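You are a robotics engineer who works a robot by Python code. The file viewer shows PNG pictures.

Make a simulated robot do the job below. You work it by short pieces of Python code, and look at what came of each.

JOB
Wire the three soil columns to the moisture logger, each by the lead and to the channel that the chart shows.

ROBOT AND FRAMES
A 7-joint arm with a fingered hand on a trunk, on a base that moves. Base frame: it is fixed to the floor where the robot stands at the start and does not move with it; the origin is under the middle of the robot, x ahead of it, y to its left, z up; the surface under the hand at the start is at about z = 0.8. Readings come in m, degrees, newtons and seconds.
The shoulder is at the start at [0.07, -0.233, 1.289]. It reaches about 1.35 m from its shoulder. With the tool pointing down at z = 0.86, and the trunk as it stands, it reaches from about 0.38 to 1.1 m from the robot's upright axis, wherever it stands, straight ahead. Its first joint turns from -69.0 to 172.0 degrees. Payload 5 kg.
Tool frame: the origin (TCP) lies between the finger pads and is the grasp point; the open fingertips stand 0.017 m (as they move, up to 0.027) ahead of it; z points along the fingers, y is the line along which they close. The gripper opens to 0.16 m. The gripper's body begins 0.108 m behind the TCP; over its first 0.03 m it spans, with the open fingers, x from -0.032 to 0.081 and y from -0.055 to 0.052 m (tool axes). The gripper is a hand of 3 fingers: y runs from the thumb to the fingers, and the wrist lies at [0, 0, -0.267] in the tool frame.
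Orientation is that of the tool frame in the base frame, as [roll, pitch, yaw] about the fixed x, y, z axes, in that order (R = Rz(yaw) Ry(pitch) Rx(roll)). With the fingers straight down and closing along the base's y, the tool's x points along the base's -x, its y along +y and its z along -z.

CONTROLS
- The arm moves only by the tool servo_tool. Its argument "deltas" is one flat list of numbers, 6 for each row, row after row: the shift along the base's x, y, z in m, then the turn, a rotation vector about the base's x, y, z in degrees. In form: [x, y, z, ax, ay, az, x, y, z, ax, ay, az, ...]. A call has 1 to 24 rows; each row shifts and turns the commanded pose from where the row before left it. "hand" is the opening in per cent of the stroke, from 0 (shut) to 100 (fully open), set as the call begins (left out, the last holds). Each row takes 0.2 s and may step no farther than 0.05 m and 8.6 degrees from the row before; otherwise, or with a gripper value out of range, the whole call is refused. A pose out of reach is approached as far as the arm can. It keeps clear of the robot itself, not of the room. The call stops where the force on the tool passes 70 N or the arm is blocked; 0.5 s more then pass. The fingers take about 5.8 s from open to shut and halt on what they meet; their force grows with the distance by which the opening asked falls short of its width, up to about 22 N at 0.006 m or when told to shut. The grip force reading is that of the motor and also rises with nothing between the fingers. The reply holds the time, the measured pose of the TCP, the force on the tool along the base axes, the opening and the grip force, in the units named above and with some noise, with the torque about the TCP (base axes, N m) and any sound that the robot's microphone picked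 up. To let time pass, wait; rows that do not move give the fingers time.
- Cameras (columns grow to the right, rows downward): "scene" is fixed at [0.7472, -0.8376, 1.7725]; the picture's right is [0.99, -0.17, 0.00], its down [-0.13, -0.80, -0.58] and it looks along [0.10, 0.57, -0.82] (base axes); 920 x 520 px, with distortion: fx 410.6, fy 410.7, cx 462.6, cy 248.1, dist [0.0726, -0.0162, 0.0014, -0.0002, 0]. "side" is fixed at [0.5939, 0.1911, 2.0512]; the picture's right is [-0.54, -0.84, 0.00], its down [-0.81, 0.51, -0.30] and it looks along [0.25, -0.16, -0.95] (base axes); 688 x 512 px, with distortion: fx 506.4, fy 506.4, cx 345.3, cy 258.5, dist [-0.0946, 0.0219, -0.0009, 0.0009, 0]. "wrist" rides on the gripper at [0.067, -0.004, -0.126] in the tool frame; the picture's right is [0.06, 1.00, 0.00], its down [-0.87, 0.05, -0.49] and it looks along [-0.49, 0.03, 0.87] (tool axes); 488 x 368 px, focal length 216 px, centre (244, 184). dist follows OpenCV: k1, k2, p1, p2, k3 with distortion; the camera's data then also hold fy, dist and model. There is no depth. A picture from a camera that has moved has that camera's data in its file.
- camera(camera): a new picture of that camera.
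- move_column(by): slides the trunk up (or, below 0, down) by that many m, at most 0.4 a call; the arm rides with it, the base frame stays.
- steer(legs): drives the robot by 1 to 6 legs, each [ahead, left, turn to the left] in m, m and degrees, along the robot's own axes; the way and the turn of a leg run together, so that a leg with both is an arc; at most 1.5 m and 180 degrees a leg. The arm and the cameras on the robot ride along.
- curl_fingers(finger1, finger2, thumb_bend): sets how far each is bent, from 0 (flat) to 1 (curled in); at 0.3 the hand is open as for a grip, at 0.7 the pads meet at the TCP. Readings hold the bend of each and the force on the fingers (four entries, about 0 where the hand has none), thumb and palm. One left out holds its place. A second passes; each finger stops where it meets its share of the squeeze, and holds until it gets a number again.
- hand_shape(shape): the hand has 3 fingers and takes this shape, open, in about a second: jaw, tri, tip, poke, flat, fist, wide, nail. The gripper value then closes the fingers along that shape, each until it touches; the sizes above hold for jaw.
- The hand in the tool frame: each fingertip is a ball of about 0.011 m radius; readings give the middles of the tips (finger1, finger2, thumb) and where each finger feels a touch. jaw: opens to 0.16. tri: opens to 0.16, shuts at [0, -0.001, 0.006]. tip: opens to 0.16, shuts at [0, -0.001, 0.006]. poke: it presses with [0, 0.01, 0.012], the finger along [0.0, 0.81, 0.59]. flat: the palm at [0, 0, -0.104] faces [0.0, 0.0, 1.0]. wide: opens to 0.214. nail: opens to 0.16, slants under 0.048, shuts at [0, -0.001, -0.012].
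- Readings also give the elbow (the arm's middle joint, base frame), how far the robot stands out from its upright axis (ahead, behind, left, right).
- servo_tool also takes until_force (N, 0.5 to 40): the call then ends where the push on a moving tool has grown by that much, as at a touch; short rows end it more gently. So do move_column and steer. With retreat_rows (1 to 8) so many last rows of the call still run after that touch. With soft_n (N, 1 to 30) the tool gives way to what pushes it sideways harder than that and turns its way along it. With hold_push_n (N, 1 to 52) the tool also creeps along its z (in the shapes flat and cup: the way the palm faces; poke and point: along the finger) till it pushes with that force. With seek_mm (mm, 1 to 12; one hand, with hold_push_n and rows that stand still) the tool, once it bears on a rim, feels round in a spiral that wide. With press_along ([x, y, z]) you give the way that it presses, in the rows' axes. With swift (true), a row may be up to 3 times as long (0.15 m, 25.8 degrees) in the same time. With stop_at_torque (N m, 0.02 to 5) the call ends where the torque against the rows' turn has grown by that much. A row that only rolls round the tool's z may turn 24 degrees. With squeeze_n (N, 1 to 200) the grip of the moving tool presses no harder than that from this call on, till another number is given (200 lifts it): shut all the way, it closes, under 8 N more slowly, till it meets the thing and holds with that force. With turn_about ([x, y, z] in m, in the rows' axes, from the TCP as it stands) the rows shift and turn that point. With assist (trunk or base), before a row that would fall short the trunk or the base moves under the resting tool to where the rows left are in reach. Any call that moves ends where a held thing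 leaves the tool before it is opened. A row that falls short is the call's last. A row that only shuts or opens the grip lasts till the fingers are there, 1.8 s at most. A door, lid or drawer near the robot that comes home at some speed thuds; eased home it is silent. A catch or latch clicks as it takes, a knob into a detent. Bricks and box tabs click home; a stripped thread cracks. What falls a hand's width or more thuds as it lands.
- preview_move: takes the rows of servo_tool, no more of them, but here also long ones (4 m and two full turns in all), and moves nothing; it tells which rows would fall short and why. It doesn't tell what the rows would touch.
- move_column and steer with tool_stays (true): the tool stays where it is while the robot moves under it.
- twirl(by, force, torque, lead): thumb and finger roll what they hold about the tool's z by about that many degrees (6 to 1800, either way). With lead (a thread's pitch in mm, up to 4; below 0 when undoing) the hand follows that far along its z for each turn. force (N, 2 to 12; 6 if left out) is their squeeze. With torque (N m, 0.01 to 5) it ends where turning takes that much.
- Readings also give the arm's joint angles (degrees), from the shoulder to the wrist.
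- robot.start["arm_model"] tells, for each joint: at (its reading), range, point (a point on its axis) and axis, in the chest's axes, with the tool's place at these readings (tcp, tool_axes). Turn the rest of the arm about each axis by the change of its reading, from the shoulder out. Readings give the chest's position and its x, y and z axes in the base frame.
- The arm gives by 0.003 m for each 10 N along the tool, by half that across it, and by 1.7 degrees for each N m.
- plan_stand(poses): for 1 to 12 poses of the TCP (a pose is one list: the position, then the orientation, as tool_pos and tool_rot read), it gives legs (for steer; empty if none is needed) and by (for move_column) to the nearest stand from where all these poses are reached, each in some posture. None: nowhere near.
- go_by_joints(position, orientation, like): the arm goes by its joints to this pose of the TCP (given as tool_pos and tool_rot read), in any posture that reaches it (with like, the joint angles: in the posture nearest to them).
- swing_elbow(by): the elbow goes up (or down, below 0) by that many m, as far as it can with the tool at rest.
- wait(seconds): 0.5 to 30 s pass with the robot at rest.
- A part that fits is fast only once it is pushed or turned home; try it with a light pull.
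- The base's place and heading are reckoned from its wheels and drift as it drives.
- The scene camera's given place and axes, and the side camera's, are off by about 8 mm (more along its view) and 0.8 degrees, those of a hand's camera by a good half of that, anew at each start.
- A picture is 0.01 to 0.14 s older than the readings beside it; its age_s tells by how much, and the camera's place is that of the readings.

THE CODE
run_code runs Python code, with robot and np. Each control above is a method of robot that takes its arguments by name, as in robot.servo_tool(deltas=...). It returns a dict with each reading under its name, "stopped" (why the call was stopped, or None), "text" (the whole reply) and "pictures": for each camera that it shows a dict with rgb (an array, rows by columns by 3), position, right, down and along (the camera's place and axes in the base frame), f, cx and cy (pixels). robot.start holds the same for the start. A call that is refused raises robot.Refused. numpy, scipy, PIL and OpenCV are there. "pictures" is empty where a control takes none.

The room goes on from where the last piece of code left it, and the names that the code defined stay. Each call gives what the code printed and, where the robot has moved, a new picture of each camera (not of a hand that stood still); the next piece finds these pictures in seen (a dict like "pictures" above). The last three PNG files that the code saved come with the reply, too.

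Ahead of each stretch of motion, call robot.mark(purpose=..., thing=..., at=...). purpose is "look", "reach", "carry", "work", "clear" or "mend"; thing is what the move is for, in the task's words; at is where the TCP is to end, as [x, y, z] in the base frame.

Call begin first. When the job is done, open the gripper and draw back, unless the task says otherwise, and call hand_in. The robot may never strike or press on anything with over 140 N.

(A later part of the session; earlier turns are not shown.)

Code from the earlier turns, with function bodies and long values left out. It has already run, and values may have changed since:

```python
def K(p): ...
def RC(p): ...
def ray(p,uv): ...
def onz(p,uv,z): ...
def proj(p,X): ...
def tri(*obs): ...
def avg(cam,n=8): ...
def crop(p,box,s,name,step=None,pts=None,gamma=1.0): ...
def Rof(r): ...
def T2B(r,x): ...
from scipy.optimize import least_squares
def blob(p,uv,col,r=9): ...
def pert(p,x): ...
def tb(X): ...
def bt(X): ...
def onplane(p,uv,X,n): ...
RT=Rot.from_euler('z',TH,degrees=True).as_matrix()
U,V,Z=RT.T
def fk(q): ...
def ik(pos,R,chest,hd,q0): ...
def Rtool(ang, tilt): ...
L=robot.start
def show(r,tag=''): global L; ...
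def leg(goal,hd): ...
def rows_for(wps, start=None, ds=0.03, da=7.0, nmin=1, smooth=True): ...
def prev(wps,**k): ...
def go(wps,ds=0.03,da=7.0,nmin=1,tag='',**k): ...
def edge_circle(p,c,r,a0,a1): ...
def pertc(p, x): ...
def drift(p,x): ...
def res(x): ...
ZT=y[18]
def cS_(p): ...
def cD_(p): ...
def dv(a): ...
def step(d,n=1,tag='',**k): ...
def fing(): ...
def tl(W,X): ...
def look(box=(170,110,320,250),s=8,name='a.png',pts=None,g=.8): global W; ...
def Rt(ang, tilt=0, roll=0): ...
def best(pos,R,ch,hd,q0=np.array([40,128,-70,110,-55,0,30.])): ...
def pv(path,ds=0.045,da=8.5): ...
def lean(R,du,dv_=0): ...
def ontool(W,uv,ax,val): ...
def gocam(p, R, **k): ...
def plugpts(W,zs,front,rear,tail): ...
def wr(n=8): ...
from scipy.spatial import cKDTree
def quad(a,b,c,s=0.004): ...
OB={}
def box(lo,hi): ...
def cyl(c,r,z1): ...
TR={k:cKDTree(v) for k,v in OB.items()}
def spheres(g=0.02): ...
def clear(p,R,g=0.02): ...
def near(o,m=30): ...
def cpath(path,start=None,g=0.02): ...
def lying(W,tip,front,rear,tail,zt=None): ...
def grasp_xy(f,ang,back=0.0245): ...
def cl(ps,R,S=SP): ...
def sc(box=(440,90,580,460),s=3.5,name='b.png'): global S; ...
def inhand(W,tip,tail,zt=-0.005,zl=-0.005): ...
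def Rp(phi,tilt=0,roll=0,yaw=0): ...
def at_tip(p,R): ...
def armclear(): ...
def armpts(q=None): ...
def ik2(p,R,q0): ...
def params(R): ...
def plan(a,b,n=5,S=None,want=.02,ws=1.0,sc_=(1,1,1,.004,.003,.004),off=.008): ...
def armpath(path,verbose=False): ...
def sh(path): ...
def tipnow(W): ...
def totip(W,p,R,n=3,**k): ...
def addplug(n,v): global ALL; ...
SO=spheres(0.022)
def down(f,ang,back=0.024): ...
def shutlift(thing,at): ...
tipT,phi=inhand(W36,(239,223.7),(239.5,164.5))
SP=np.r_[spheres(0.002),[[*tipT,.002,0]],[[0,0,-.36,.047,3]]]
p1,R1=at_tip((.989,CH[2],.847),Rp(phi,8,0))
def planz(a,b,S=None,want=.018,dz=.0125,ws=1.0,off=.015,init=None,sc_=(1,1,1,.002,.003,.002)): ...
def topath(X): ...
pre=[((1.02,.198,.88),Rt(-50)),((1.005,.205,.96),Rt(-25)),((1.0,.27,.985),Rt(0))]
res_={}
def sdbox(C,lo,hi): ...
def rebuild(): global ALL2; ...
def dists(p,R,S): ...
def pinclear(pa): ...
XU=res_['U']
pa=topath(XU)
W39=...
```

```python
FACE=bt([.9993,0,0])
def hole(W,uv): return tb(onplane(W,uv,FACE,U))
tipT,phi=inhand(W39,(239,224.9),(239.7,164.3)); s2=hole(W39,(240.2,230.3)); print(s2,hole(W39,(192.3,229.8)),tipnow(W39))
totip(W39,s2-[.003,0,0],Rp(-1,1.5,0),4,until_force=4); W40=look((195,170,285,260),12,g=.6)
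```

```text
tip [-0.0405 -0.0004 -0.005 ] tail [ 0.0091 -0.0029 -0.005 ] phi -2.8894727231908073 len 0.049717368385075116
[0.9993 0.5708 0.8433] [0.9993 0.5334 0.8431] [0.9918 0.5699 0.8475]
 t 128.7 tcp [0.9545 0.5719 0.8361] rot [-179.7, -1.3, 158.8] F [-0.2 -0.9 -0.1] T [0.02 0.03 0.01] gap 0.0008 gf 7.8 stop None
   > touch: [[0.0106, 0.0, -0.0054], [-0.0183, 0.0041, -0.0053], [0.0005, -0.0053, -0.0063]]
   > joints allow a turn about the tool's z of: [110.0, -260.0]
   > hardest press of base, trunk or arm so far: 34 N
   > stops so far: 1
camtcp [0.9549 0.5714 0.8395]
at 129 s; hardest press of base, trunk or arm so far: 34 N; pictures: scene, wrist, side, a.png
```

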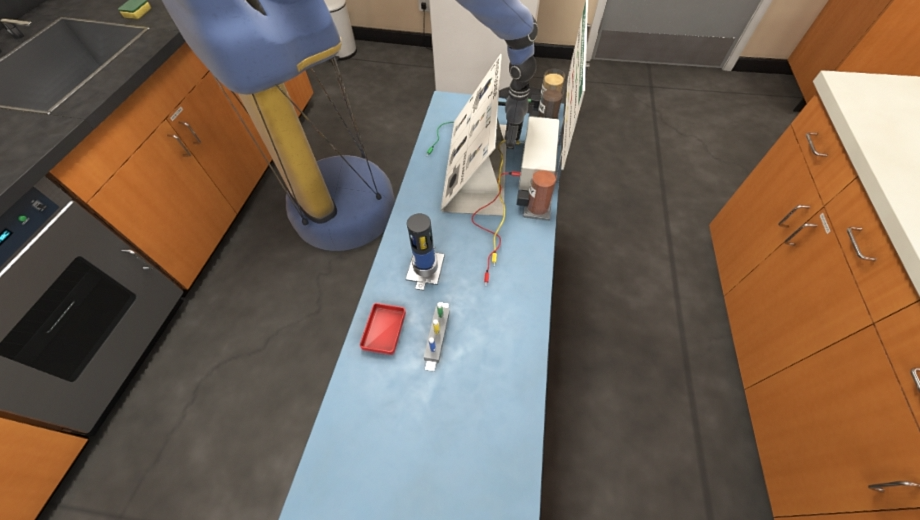

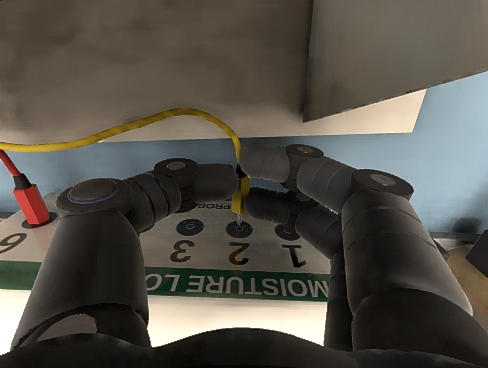

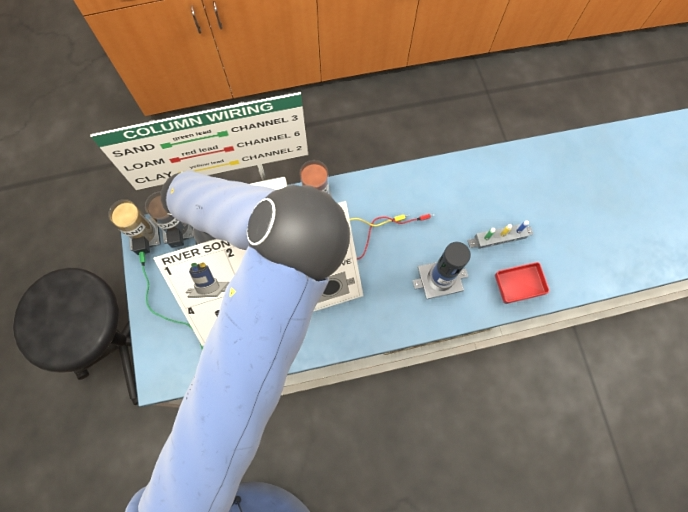

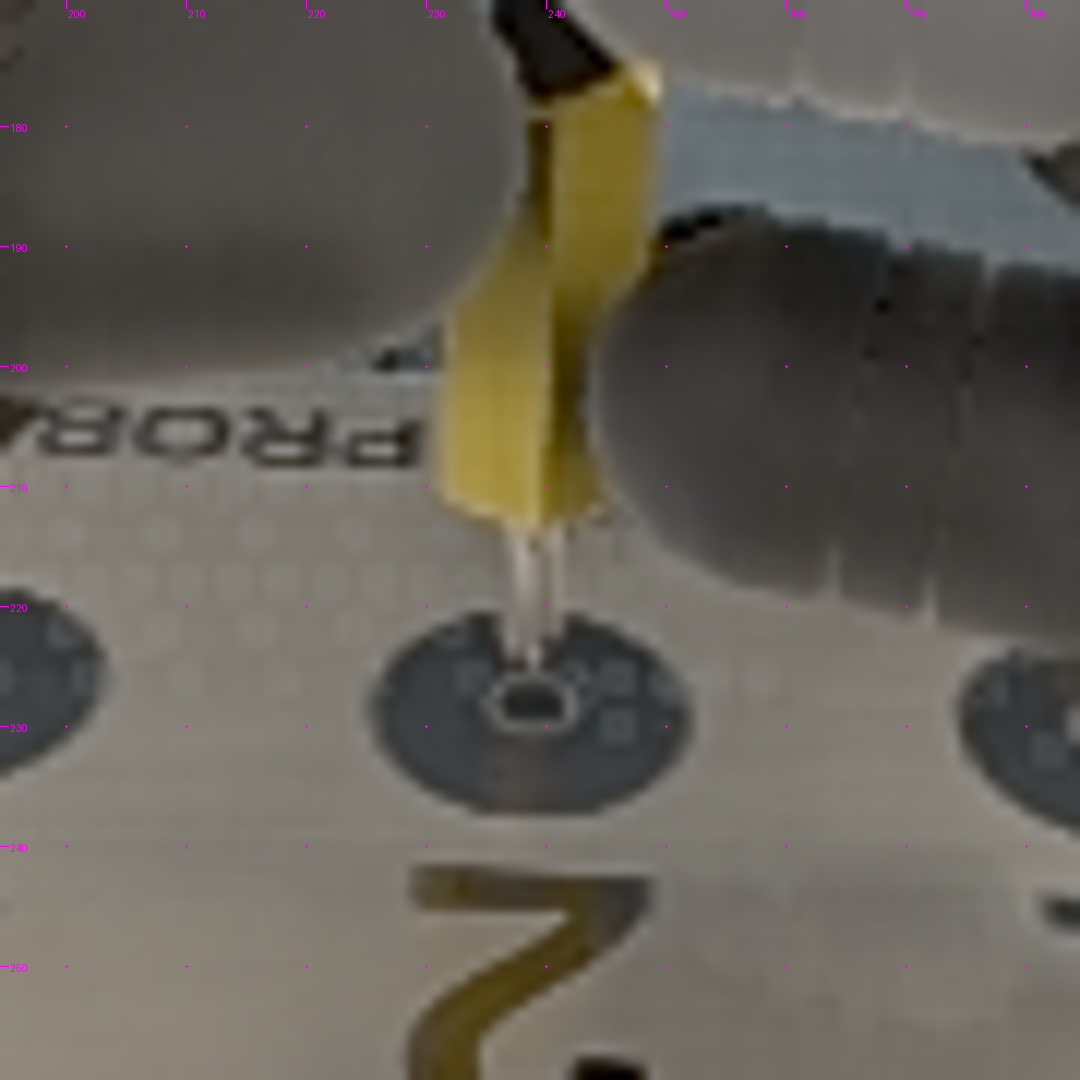

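```python
robot.mark(purpose='work',thing='yellow plug into logger channel 2',at=bt([0.973,0.572,0.836]).tolist())
s2=hole(W40,(238.7,228)); print(s2,tipnow(W40))
totip(W40,s2+[.0065,0,0],Rp(0,0,0),6,until_force=6); fing(); W41=look((195,150,285,250),11,g=.6); print(tipnow(W41))
```

```text
[0.9993 0.5703 0.8425] [0.9955 0.5703 0.8435]
 t 130.8 tcp [0.9634 0.5719 0.8356] rot [-179.9, 0.1, 159.8] F [0.8 1.1 0.6] T [0.01 0.   0.01] gap 0.0009 gf 7.1 stop stopped in row 6: the force on the tool changed by as much as was asked; the commanded pose now lies on the row's line, as far along as the tool got
   > touch: [[0.0099, 0.0005, -0.0043], [-0.0171, 0.0044, -0.0069], [0.0001, -0.0059, -0.0064]]
   > joints allow a turn about the tool's z of: [120.0, -260.0]
   > hardest press of base, trunk or arm so far: 34 N
   > stops so far: 1
   > stopped in row 6: the force on the tool changed by as much as was asked; the commanded pose now lies on the row's line, as far along as the tool got
tips [[0.015, 0.007, -0.0114], [-0.0154, 0.0116, -0.012], [0.0004, -0.015, -0.0131]] ff [1.4, 4.2, 0.1, 0.1, 7.8, 0.0] j [5.4, 116.4, -49.2, 107.0, -42.5, 13.6, 60.2]
camtcp [0.9635 0.5708 0.8379]
[1.004  0.5704 0.8429]
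at 131 s; hardest press of base, trunk or arm so far: 34 N; pictures: scene, wrist, side, a.png
```

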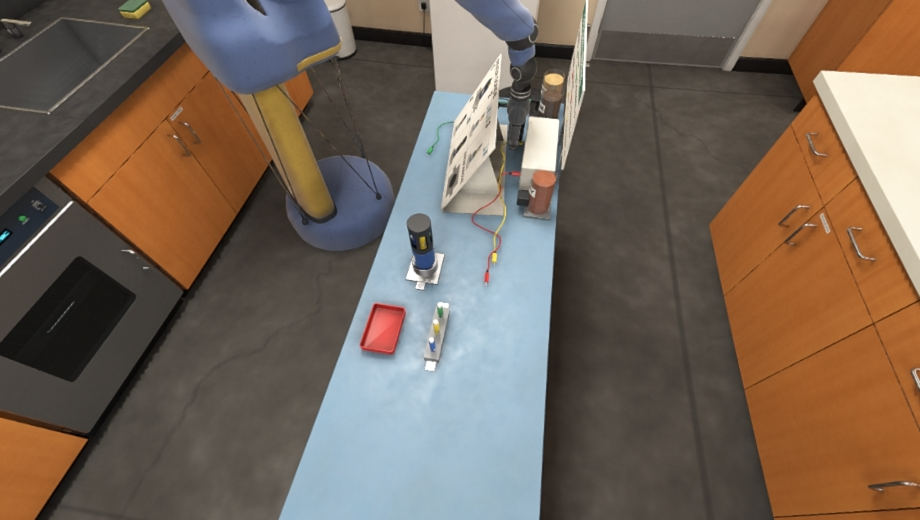

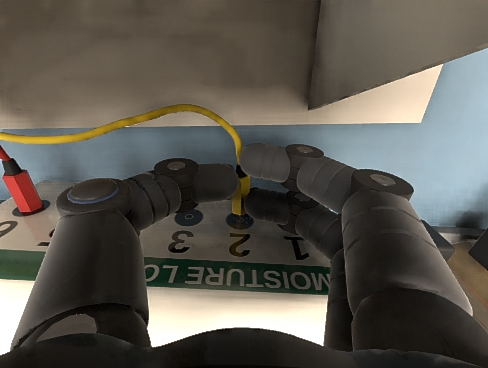

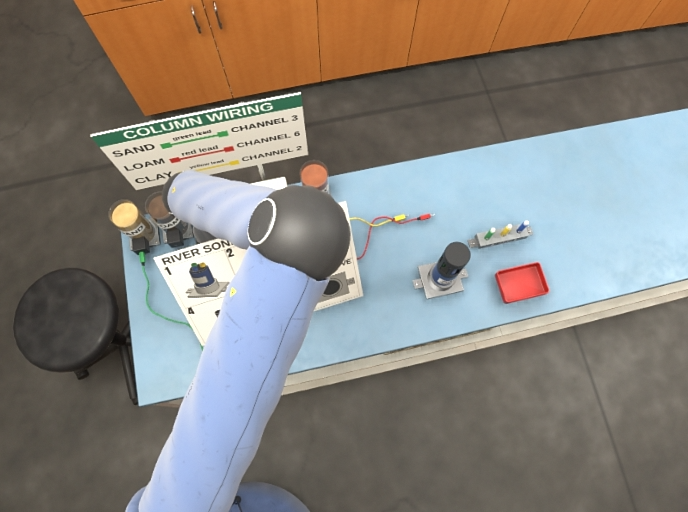

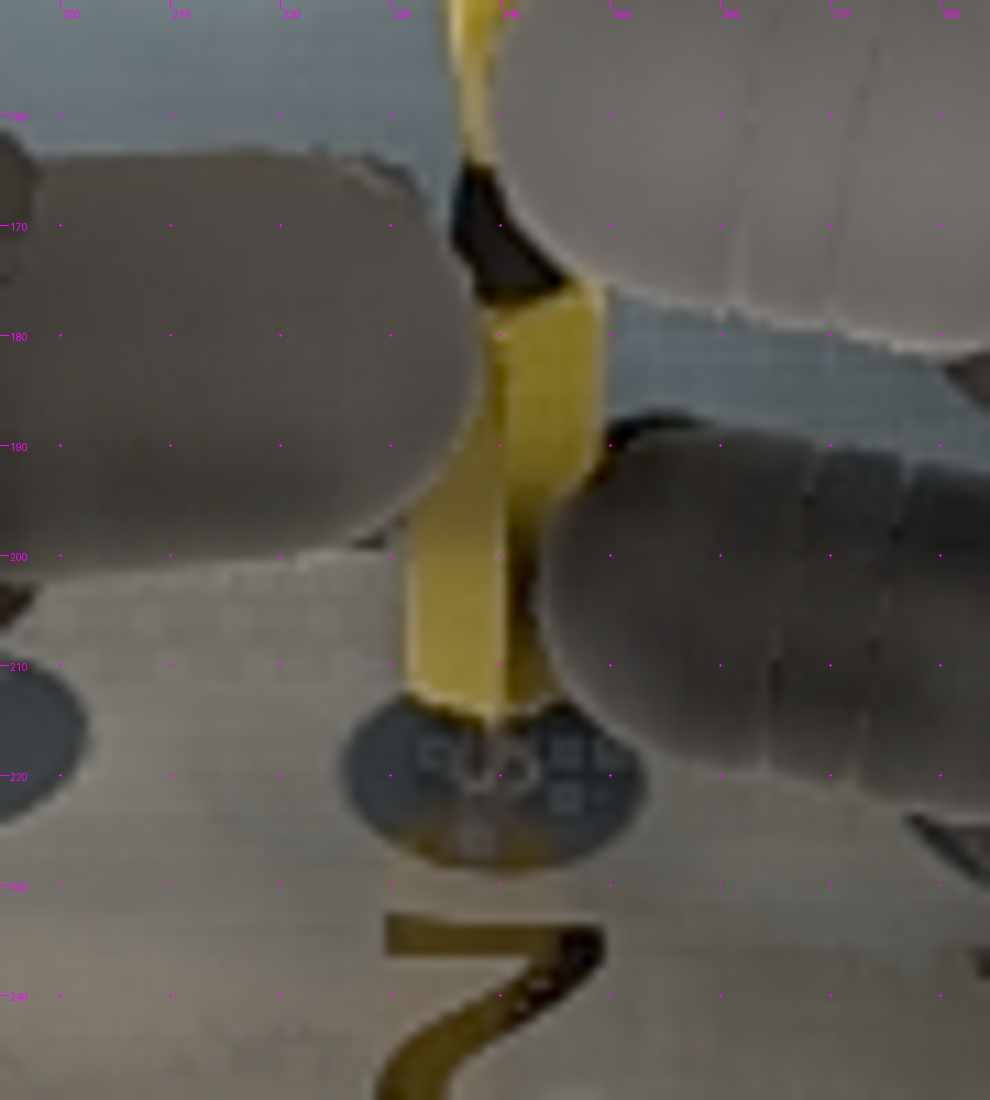

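```python
def home(W,yaw=0.0,L_=0.015):
    show(robot.servo_tool(deltas=[0]*12,hand=0,squeeze_n=22))
    if L['grip_force']<15: print('weak grip'); return
    show(robot.servo_tool(deltas=(list(bt([L_/9,0,0]))+[0,0,yaw/9])*9,until_force=22,turn_about=(W['R']@(tipT*[.85,1,1])).tolist())); fing()
home(W41,1.0); W42=look((195,150,285,250),11,g=.6); print(tipnow(W42))
```

```text
t 131.5 tcp [0.9632 0.5719 0.8354] rot [-179.9, 0.1, 159.9] F [2.5 1.3 1.7] T [-0.02 -0.03  0.07] gap 0.0002 gf 22.1 stop None
   > mean force: [1.67, -0.02, 1.31]
   > touch: [[0.0102, -0.0008, -0.0037], [-0.0153, 0.0037, -0.0052], [0.0004, -0.0054, -0.0042]]
   > joints allow a turn about the tool's z of: [120.0, -260.0]
   > hardest press of base, trunk or arm so far: 34 N
   > stops so far: 1
 t 133.8 tcp [0.9667 0.5711 0.8369] rot [-179.6, -0.4, 160.2] F [-3.8  2.4  2.1] T [ 0.   -0.06  0.04] gap 0.0002 gf 22.0 stop stopped in row 9: the force on the tool changed by as much as was asked; the commanded pose now lies on the row's line, as far along as the tool got
   > touch: [[0.0101, 0.0, -0.0032], [-0.015, 0.0041, -0.0059], [-0.0003, -0.0057, -0.0049]]
   > joints allow a turn about the tool's z of: [120.0, -260.0]
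   > hardest press of base, trunk or arm so far: 34 N
   > stops so far: 1
   > stopped in row 9: the force on the tool changed by as much as was asked; the commanded pose now lies on the row's line, as far along as the tool got
tips [[0.015, 0.007, -0.0114], [-0.0154, 0.0116, -0.012], [-0.0003, -0.0148, -0.0131]] ff [9.5, 13.1, 0.0, 0.0, 21.1, 0.0] j [4.9, 116.0, -48.4, 106.2, -43.3, 14.1, 59.5]
camtcp [0.9677 0.5699 0.838 ]
[1.0082 0.5698 0.8429]
at 134 s; hardest press of base, trunk or arm so far: 34 N; pictures: scene, wrist, side, a.png
```

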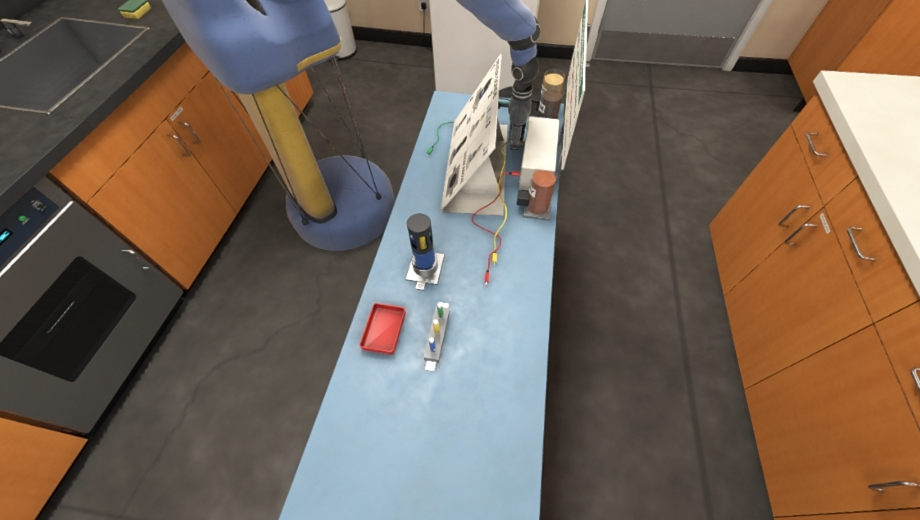

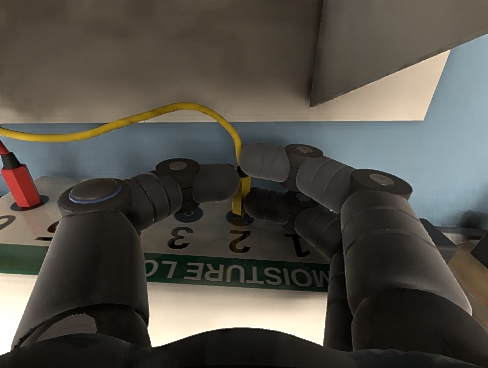

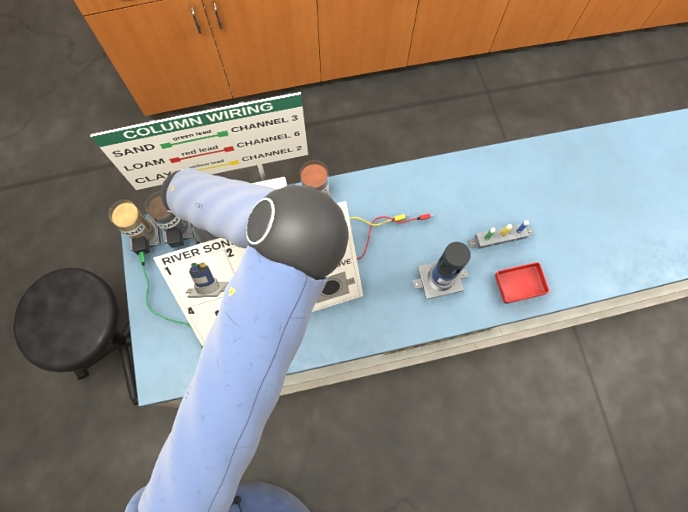

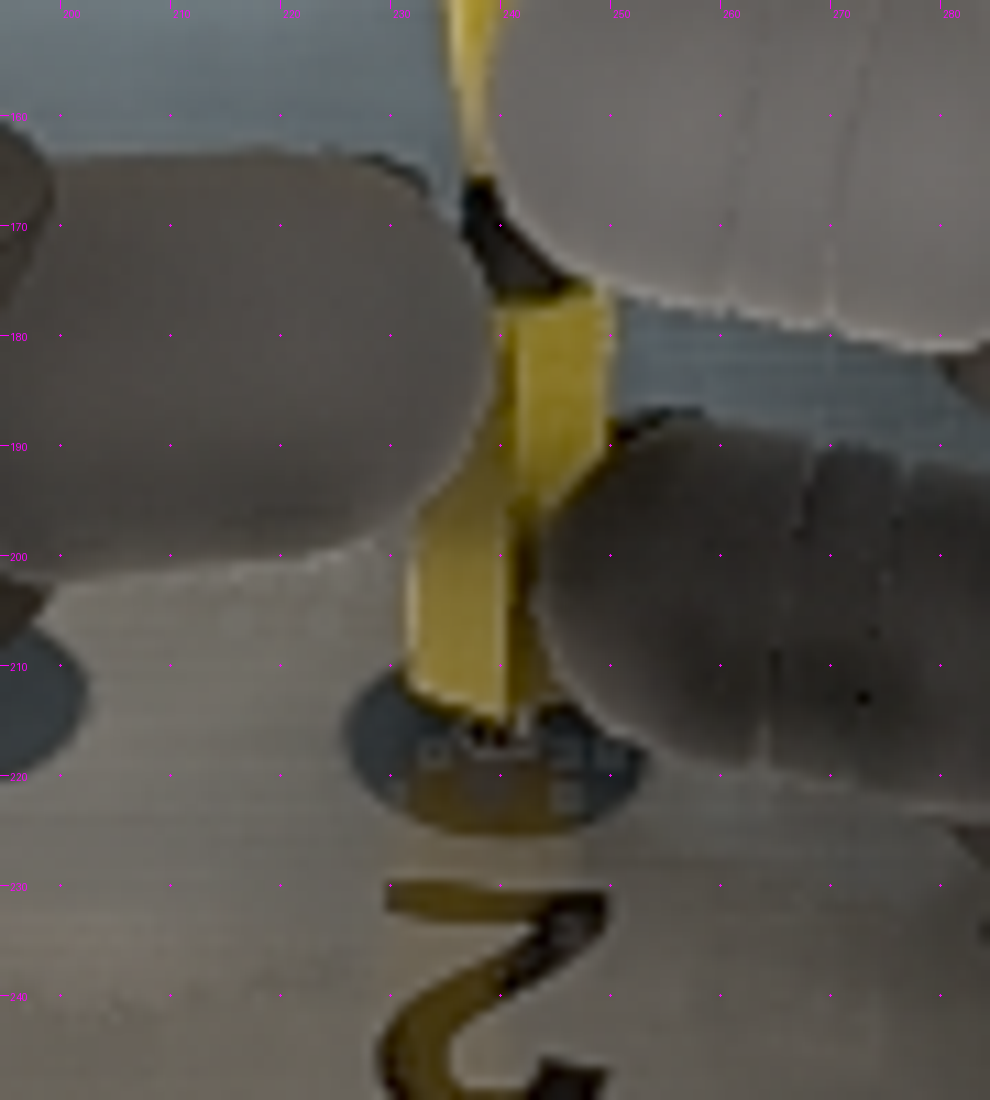

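```python
mouth=(W42['R']@(tipT*[.8,1,1])).tolist()
show(robot.servo_tool(deltas=list(bt([0,0,0.0005]))+[0,0,-1.8]+[0]*12,turn_about=mouth)); fing()
step([0.0108,0,0],7,until_force=24); fing(); W43=look((195,150,285,250),11,g=.6); print(tipnow(W43))
```

```text
t 134.4 tcp [0.9662 0.5717 0.8353] rot [-179.6, 0.1, 158.8] F [-2.8  2.9  1.1] T [-0.04  0.    0.05] gap 0.0002 gf 21.6 stop None
   > mean force: [-2.05, 2.14, 1.75]
   > touch: [[0.01, 0.0006, -0.0041], [-0.0173, 0.0041, -0.0059], [0.0001, -0.0059, -0.0054]]
   > joints allow a turn about the tool's z of: [120.0, -260.0]
   > hardest press of base, trunk or arm so far: 34 N
   > stops so far: 1
tips [[0.015, 0.007, -0.0114], [-0.0154, 0.0116, -0.012], [-0.0003, -0.0148, -0.0131]] ff [9.3, 12.5, 0.0, 0.0, 21.1, 0.0] j [5.3, 116.0, -48.5, 106.5, -43.3, 13.6, 61.0]
 t 136.2 tcp [0.9713 0.5726 0.8354] rot [-179.6, 0.3, 159.0] F [-18.2   0.9   5.6] T [ 0.1  -0.44  0.31] gap 0.0002 gf 21.9 stop None
   > touch: [[0.0108, -0.0001, -0.0033], [-0.0158, 0.0049, -0.0059], [0.0013, -0.0053, -0.006]]
   > joints allow a turn about the tool's z of: [120.0, -260.0]
   > heard: snap
   > hardest press of base, trunk or arm so far: 34 N
   > stops so far: 1
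tips [[0.015, 0.007, -0.0114], [-0.0154, 0.0116, -0.012], [-0.0003, -0.0148, -0.0131]] ff [11.9, 17.8, 0.0, 0.0, 21.7, 0.1] j [4.9, 115.5, -47.9, 105.5, -43.6, 13.9, 60.4]
camtcp [0.9711 0.5706 0.8381]
[1.0115 0.5698 0.8434]
at 136 s; hardest press of base, trunk or arm so far: 34 N; pictures: scene, wrist, side, a.png
```

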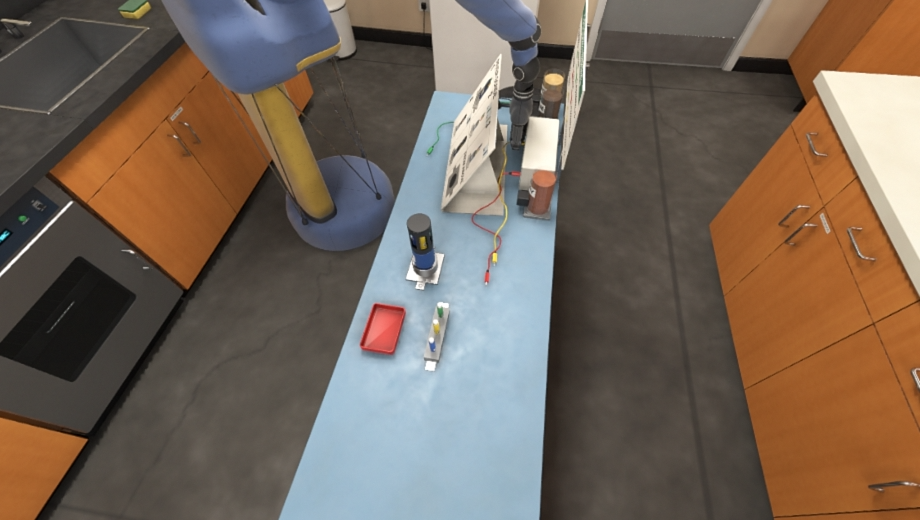

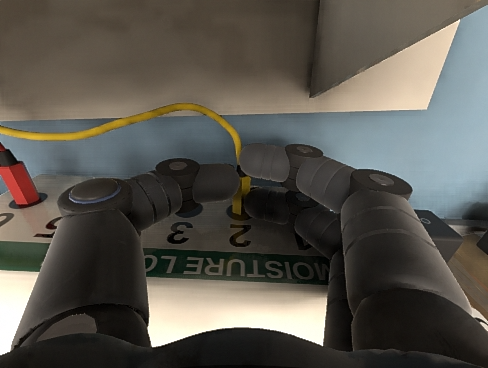

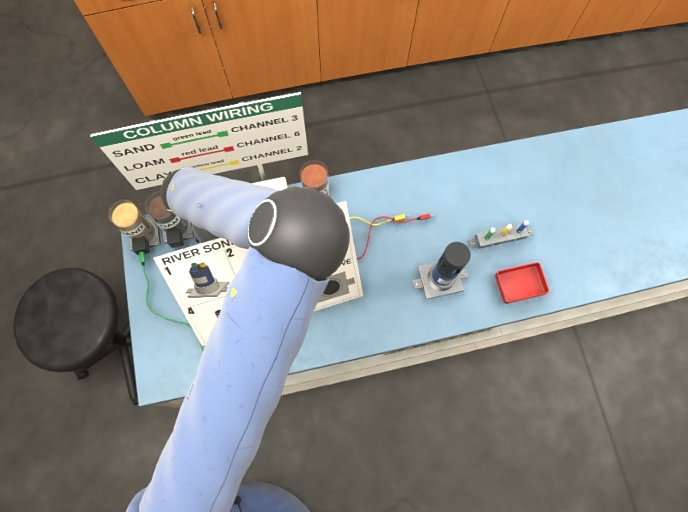

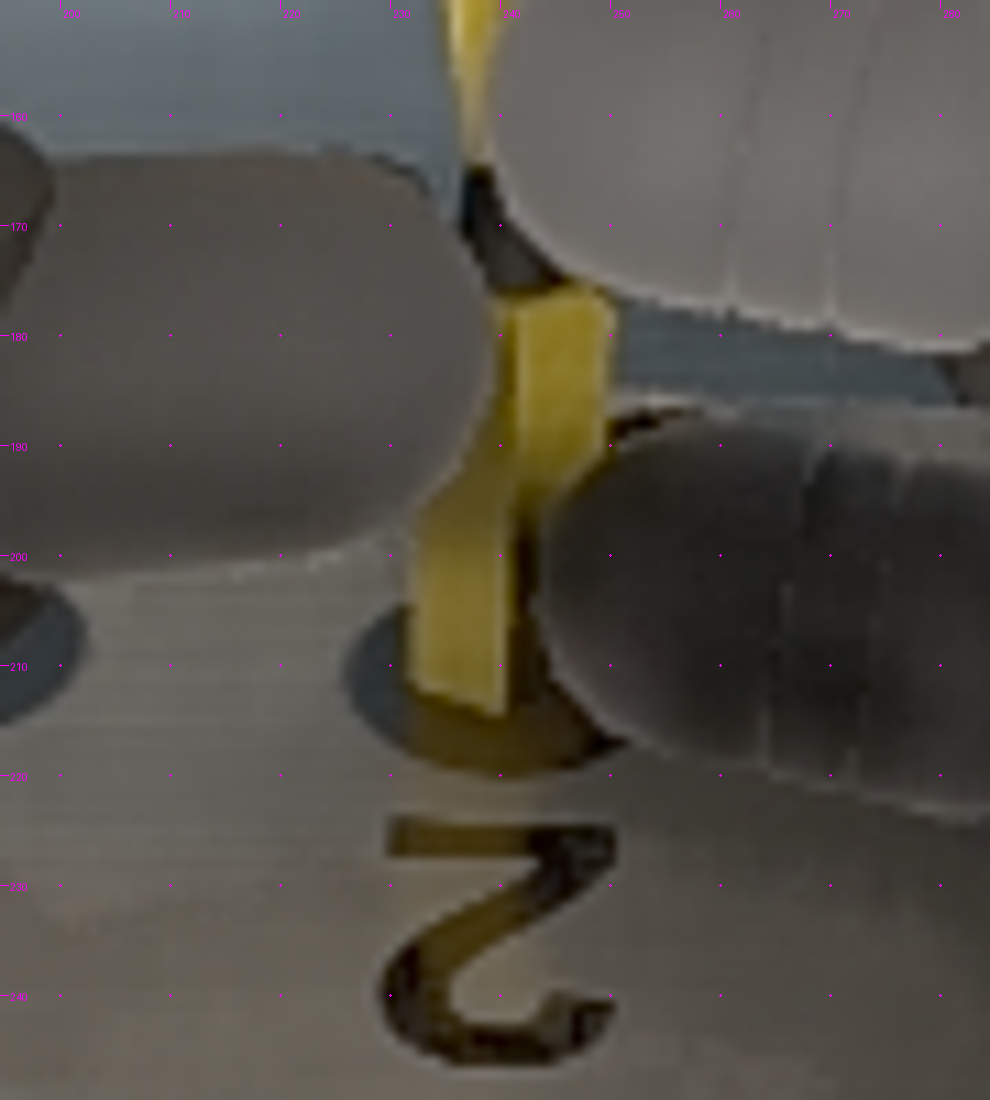

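```python
show(robot.servo_tool(deltas=(list(bt([-0.0025,0,0]))+[0,0,0])*3+[0]*12)); W44=look((195,150,285,250),8,g=.6)
addplug('p2',.5703); rebuild()
def plang(a,b,ax,S=None,want=.018,dz=.0125,ws=.45,off=.025,init=None,sc_=(1,1,1,.002,.003,.002),pr=True):
    S=SP[:-1] if S is None else S
    a,b=np.array(a,float),np.array(b,float); sc_=np.array(sc_); n=int(abs(a[ax]-b[ax])/dz); X0=np.linspace(a,b,n+2)[1:-1]; fr=[i for i in range(6) if i!=ax]
    if init is not None: X0=X0+np.outer(np.sin(np.linspace(0,np.pi,n+2)[1:-1]),init)
    cache={}
    def one(q):
        k=q.tobytes()
        if k not in cache:
            R=Rp(*q[3:]); d=dists(q[:3],R,S); r=[max(0,want-d[S[:,4]==j].min())**2/want*6 for j in range(5)]
            j5=q[:3]-.36*(RT.T@R)[:,2]-[off,0,0]; dj=min(TR['chart'].query(j5)[0],TR['sign'].query(j5)[0]); r.append(max(0,.102-dj)**2/.02*12); cache[k]=r
        return cache[k]
    def full(x):
        X=X0.copy(); X[:,fr]=x.reshape(n,5)/sc_[fr]; return np.r_[[a],X,[b]]
    def f(x):
        X=full(x); r=sum((one(q) for q in np.r_[X[1:-1],(X[1:]+X[:-1])/2]),[])
        return np.r_[r,(np.diff(X,2,axis=0)*sc_).ravel()*1.0*ws,(np.diff(X,axis=0)*sc_).ravel()*.3*ws]
    s=least_squares(f,(X0*sc_)[:,fr].ravel(),max_nfev=30); X=full(s.x)
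    if pr: print(X.round(3),s.cost)
    return X
S=cS_(avg('scene',6)); ga,gb=tb(onz(S,(426.5,154.8),ZT+.006)),tb(onz(S,(432.3,146),ZT+.006)); gang=np.degrees(np.arctan2(*(ga-gb)[1::-1])); print(ga,gb,gang,tb(onz(S,blob(S,(429.3,150),'g'),ZT+.006)))
g=grasp_xy(ga-dv(gang)*.015,gang)
X=plang((.963,.574,.862,0,5,0),(.95,.76,.90,0,5,0),1,S=SO,dz=.025)
out=topath(X); out2=[((.90,.80,.93),Rt(-10)),((.76,.80,.94),lean(Rt(-45),6)),((.69,.73,.93),lean(Rt(-80),9)),((g[0],g[1]+.05,.89),lean(Rt(gang),4)),((g[0],g[1],.84),Rt(gang))]
cpath(out+out2+[((g[0],g[1],.802),Rt(gang))],g=.022); armpath(out+out2); pv(out+out2+[((g[0],g[1],.80),Rt(gang))])
```

```text
t 137.5 tcp [0.9712 0.5727 0.8359] rot [-179.6, 0.5, 159.2] F [2.3 1.8 0.5] T [-0.05 -0.12  0.22] gap 0.0002 gf 21.9 stop None
   > mean force: [1.45, 1.2, 1.07]
   > touch: [[0.0094, -0.0007, -0.0043], [-0.0169, 0.0041, -0.0059], [-0.0004, -0.0056, -0.0054]]
   > joints allow a turn about the tool's z of: [120.0, -260.0]
   > hardest press of base, trunk or arm so far: 34 N
   > stops so far: 1
camtcp [0.9709 0.5706 0.8387]
[0.6792 0.4935 0.8091] [0.6891 0.5395 0.8091] -102.20026317096823 [0.6844 0.5195 0.8091]
[[ 0.963  0.574  0.862  0.     5.     0.   ]
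 [ 0.955  0.597  0.862  5.477 11.325 10.349]
 [ 0.949  0.62   0.864  8.203 13.43  16.091]
 [ 0.946  0.644  0.868  9.049 13.959 18.203]
 [ 0.946  0.667  0.873  8.567 13.646 17.672]
 [ 0.947  0.69   0.878  7.145 12.412 15.036]
 [ 0.948  0.714  0.885  5.089 10.36  10.829]
 [ 0.949  0.737  0.892  2.639  7.801  5.647]
 [ 0.95   0.76   0.9    0.     5.     0.   ]] 0.0001453332386643103
   sign (4, 'finger', [0.689, 0.532, 0.802])
   g2 (21, 'cam', [0.971, 0.573, 0.836])
   logger (2, 'finger', [0.971, 0.573, 0.836])
   loam (17, 'palm', [0.947, 0.637, 0.867])
   base (5, 'finger', [0.689, 0.532, 0.802])
   p2 (3, 'thumb', [0.971, 0.573, 0.836])
   table (0, 'thumb', [0.689, 0.532, 0.802])
forearm axis to (chart,sign): [113 137] end q [ 25. 128. -79. 137. -34.  -5. 164.]
every row is in reach
at 138 s; hardest press of base, trunk or arm so far: 34 N; pictures: scene, wrist, side, a.png
```

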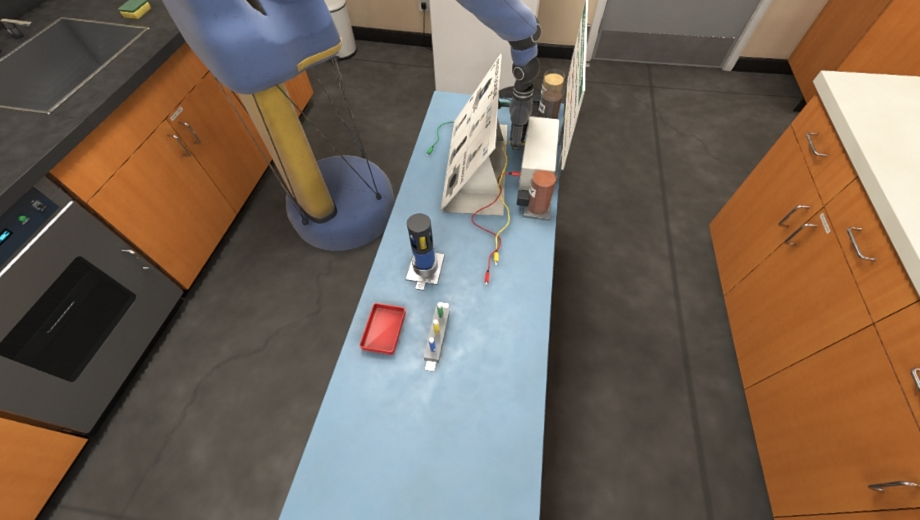

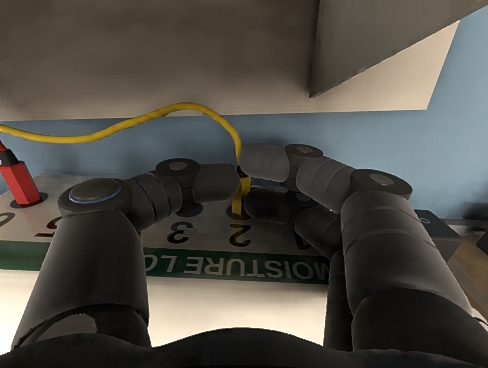

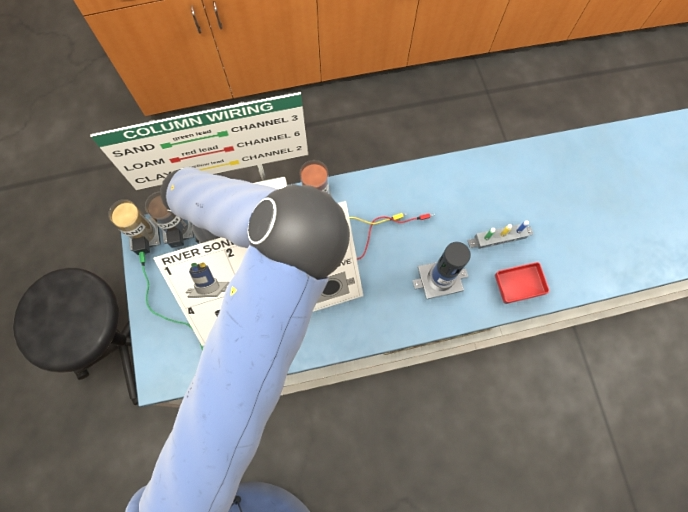

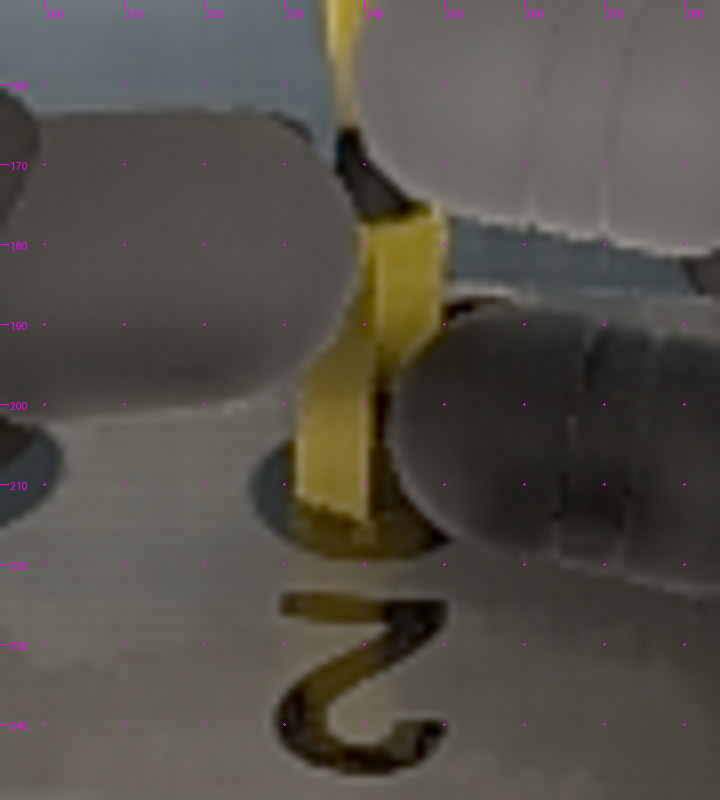

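```python
robot.mark(purpose='clear',thing='yellow plug in channel 2',at=bt(X[-1][:3]).tolist())
show(robot.servo_tool(deltas=[0]*6,hand=14)); W45=look((195,150,285,250),10,'c.png',g=.6)
go(sh(out),ds=.016,da=4); armclear(); W46=look((0,60,340,330),3,'b.png')
if not L['stopped'] and 'leant' not in L['text']:
    robot.mark(purpose='reach',thing='green lead, second plug',at=bt([g[0],g[1],0.80]).tolist())
    go(sh(out2),ds=.035,da=8); fing(); W47=look((150,70,350,250),6)
```

```text
t 138.8 tcp [0.9704 0.5709 0.8364] rot [-179.8, 0.2, 158.7] F [-1.7 -0.6 -0.1] T [ 0.01 -0.01  0.06] gap 0.024 gf 0.0 stop None
   > mean force: [0.29, 0.31, -0.09]
   > touch: [-, [-0.0271, 0.0651, -0.0631], -]
   > joints allow a turn about the tool's z of: [120.0, -260.0]
   > hardest press of base, trunk or arm so far: 34 N
   > stops so far: 1
camtcp [0.9714 0.5707 0.8384]
 t 142.9 tcp [0.9499 0.7609 0.8962] rot [-179.9, -5.4, 159.8] F [-1.  -0.1 -0.4] T [ 0.01 -0.01 -0.01] gap 0.0223 gf 0.1 stop None
   > joints allow a turn about the tool's z of: [100.0, -260.0]
   > hardest press of base, trunk or arm so far: 34 N
   > stops so far: 1
{'link-sign': 111, 'link-chart': 100, 'fore-sign': 172, 'fore-chart': 116}
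camtcp [0.9504 0.7602 0.8988]
 t 147.8 tcp [0.6893 0.5327 0.8401] rot [-179.9, 0.2, 57.4] F [0.2 0.8 0.4] T [-0.01  0.02 -0.03] gap 0.0223 gf 0.0 stop None
   > joints allow a turn about the tool's z of: [0.0, -330.0]
   > hardest press of base, trunk or arm so far: 34 N
   > stops so far: 1
tips [[0.0152, 0.0217, -0.0116], [-0.0147, 0.0217, -0.0113], [0.0006, -0.0222, -0.0131]] ff [0.0, 0.0, 0.0, 0.0, 0.0, 0.0] j [28.4, 127.3, -79.5, 138.2, -37.0, -5.6, 164.3]
camtcp [0.6882 0.5317 0.8421]
at 148 s; hardest press of base, trunk or arm so far: 34 N; pictures: scene, wrist, side, c.png, b.png, a.png
```

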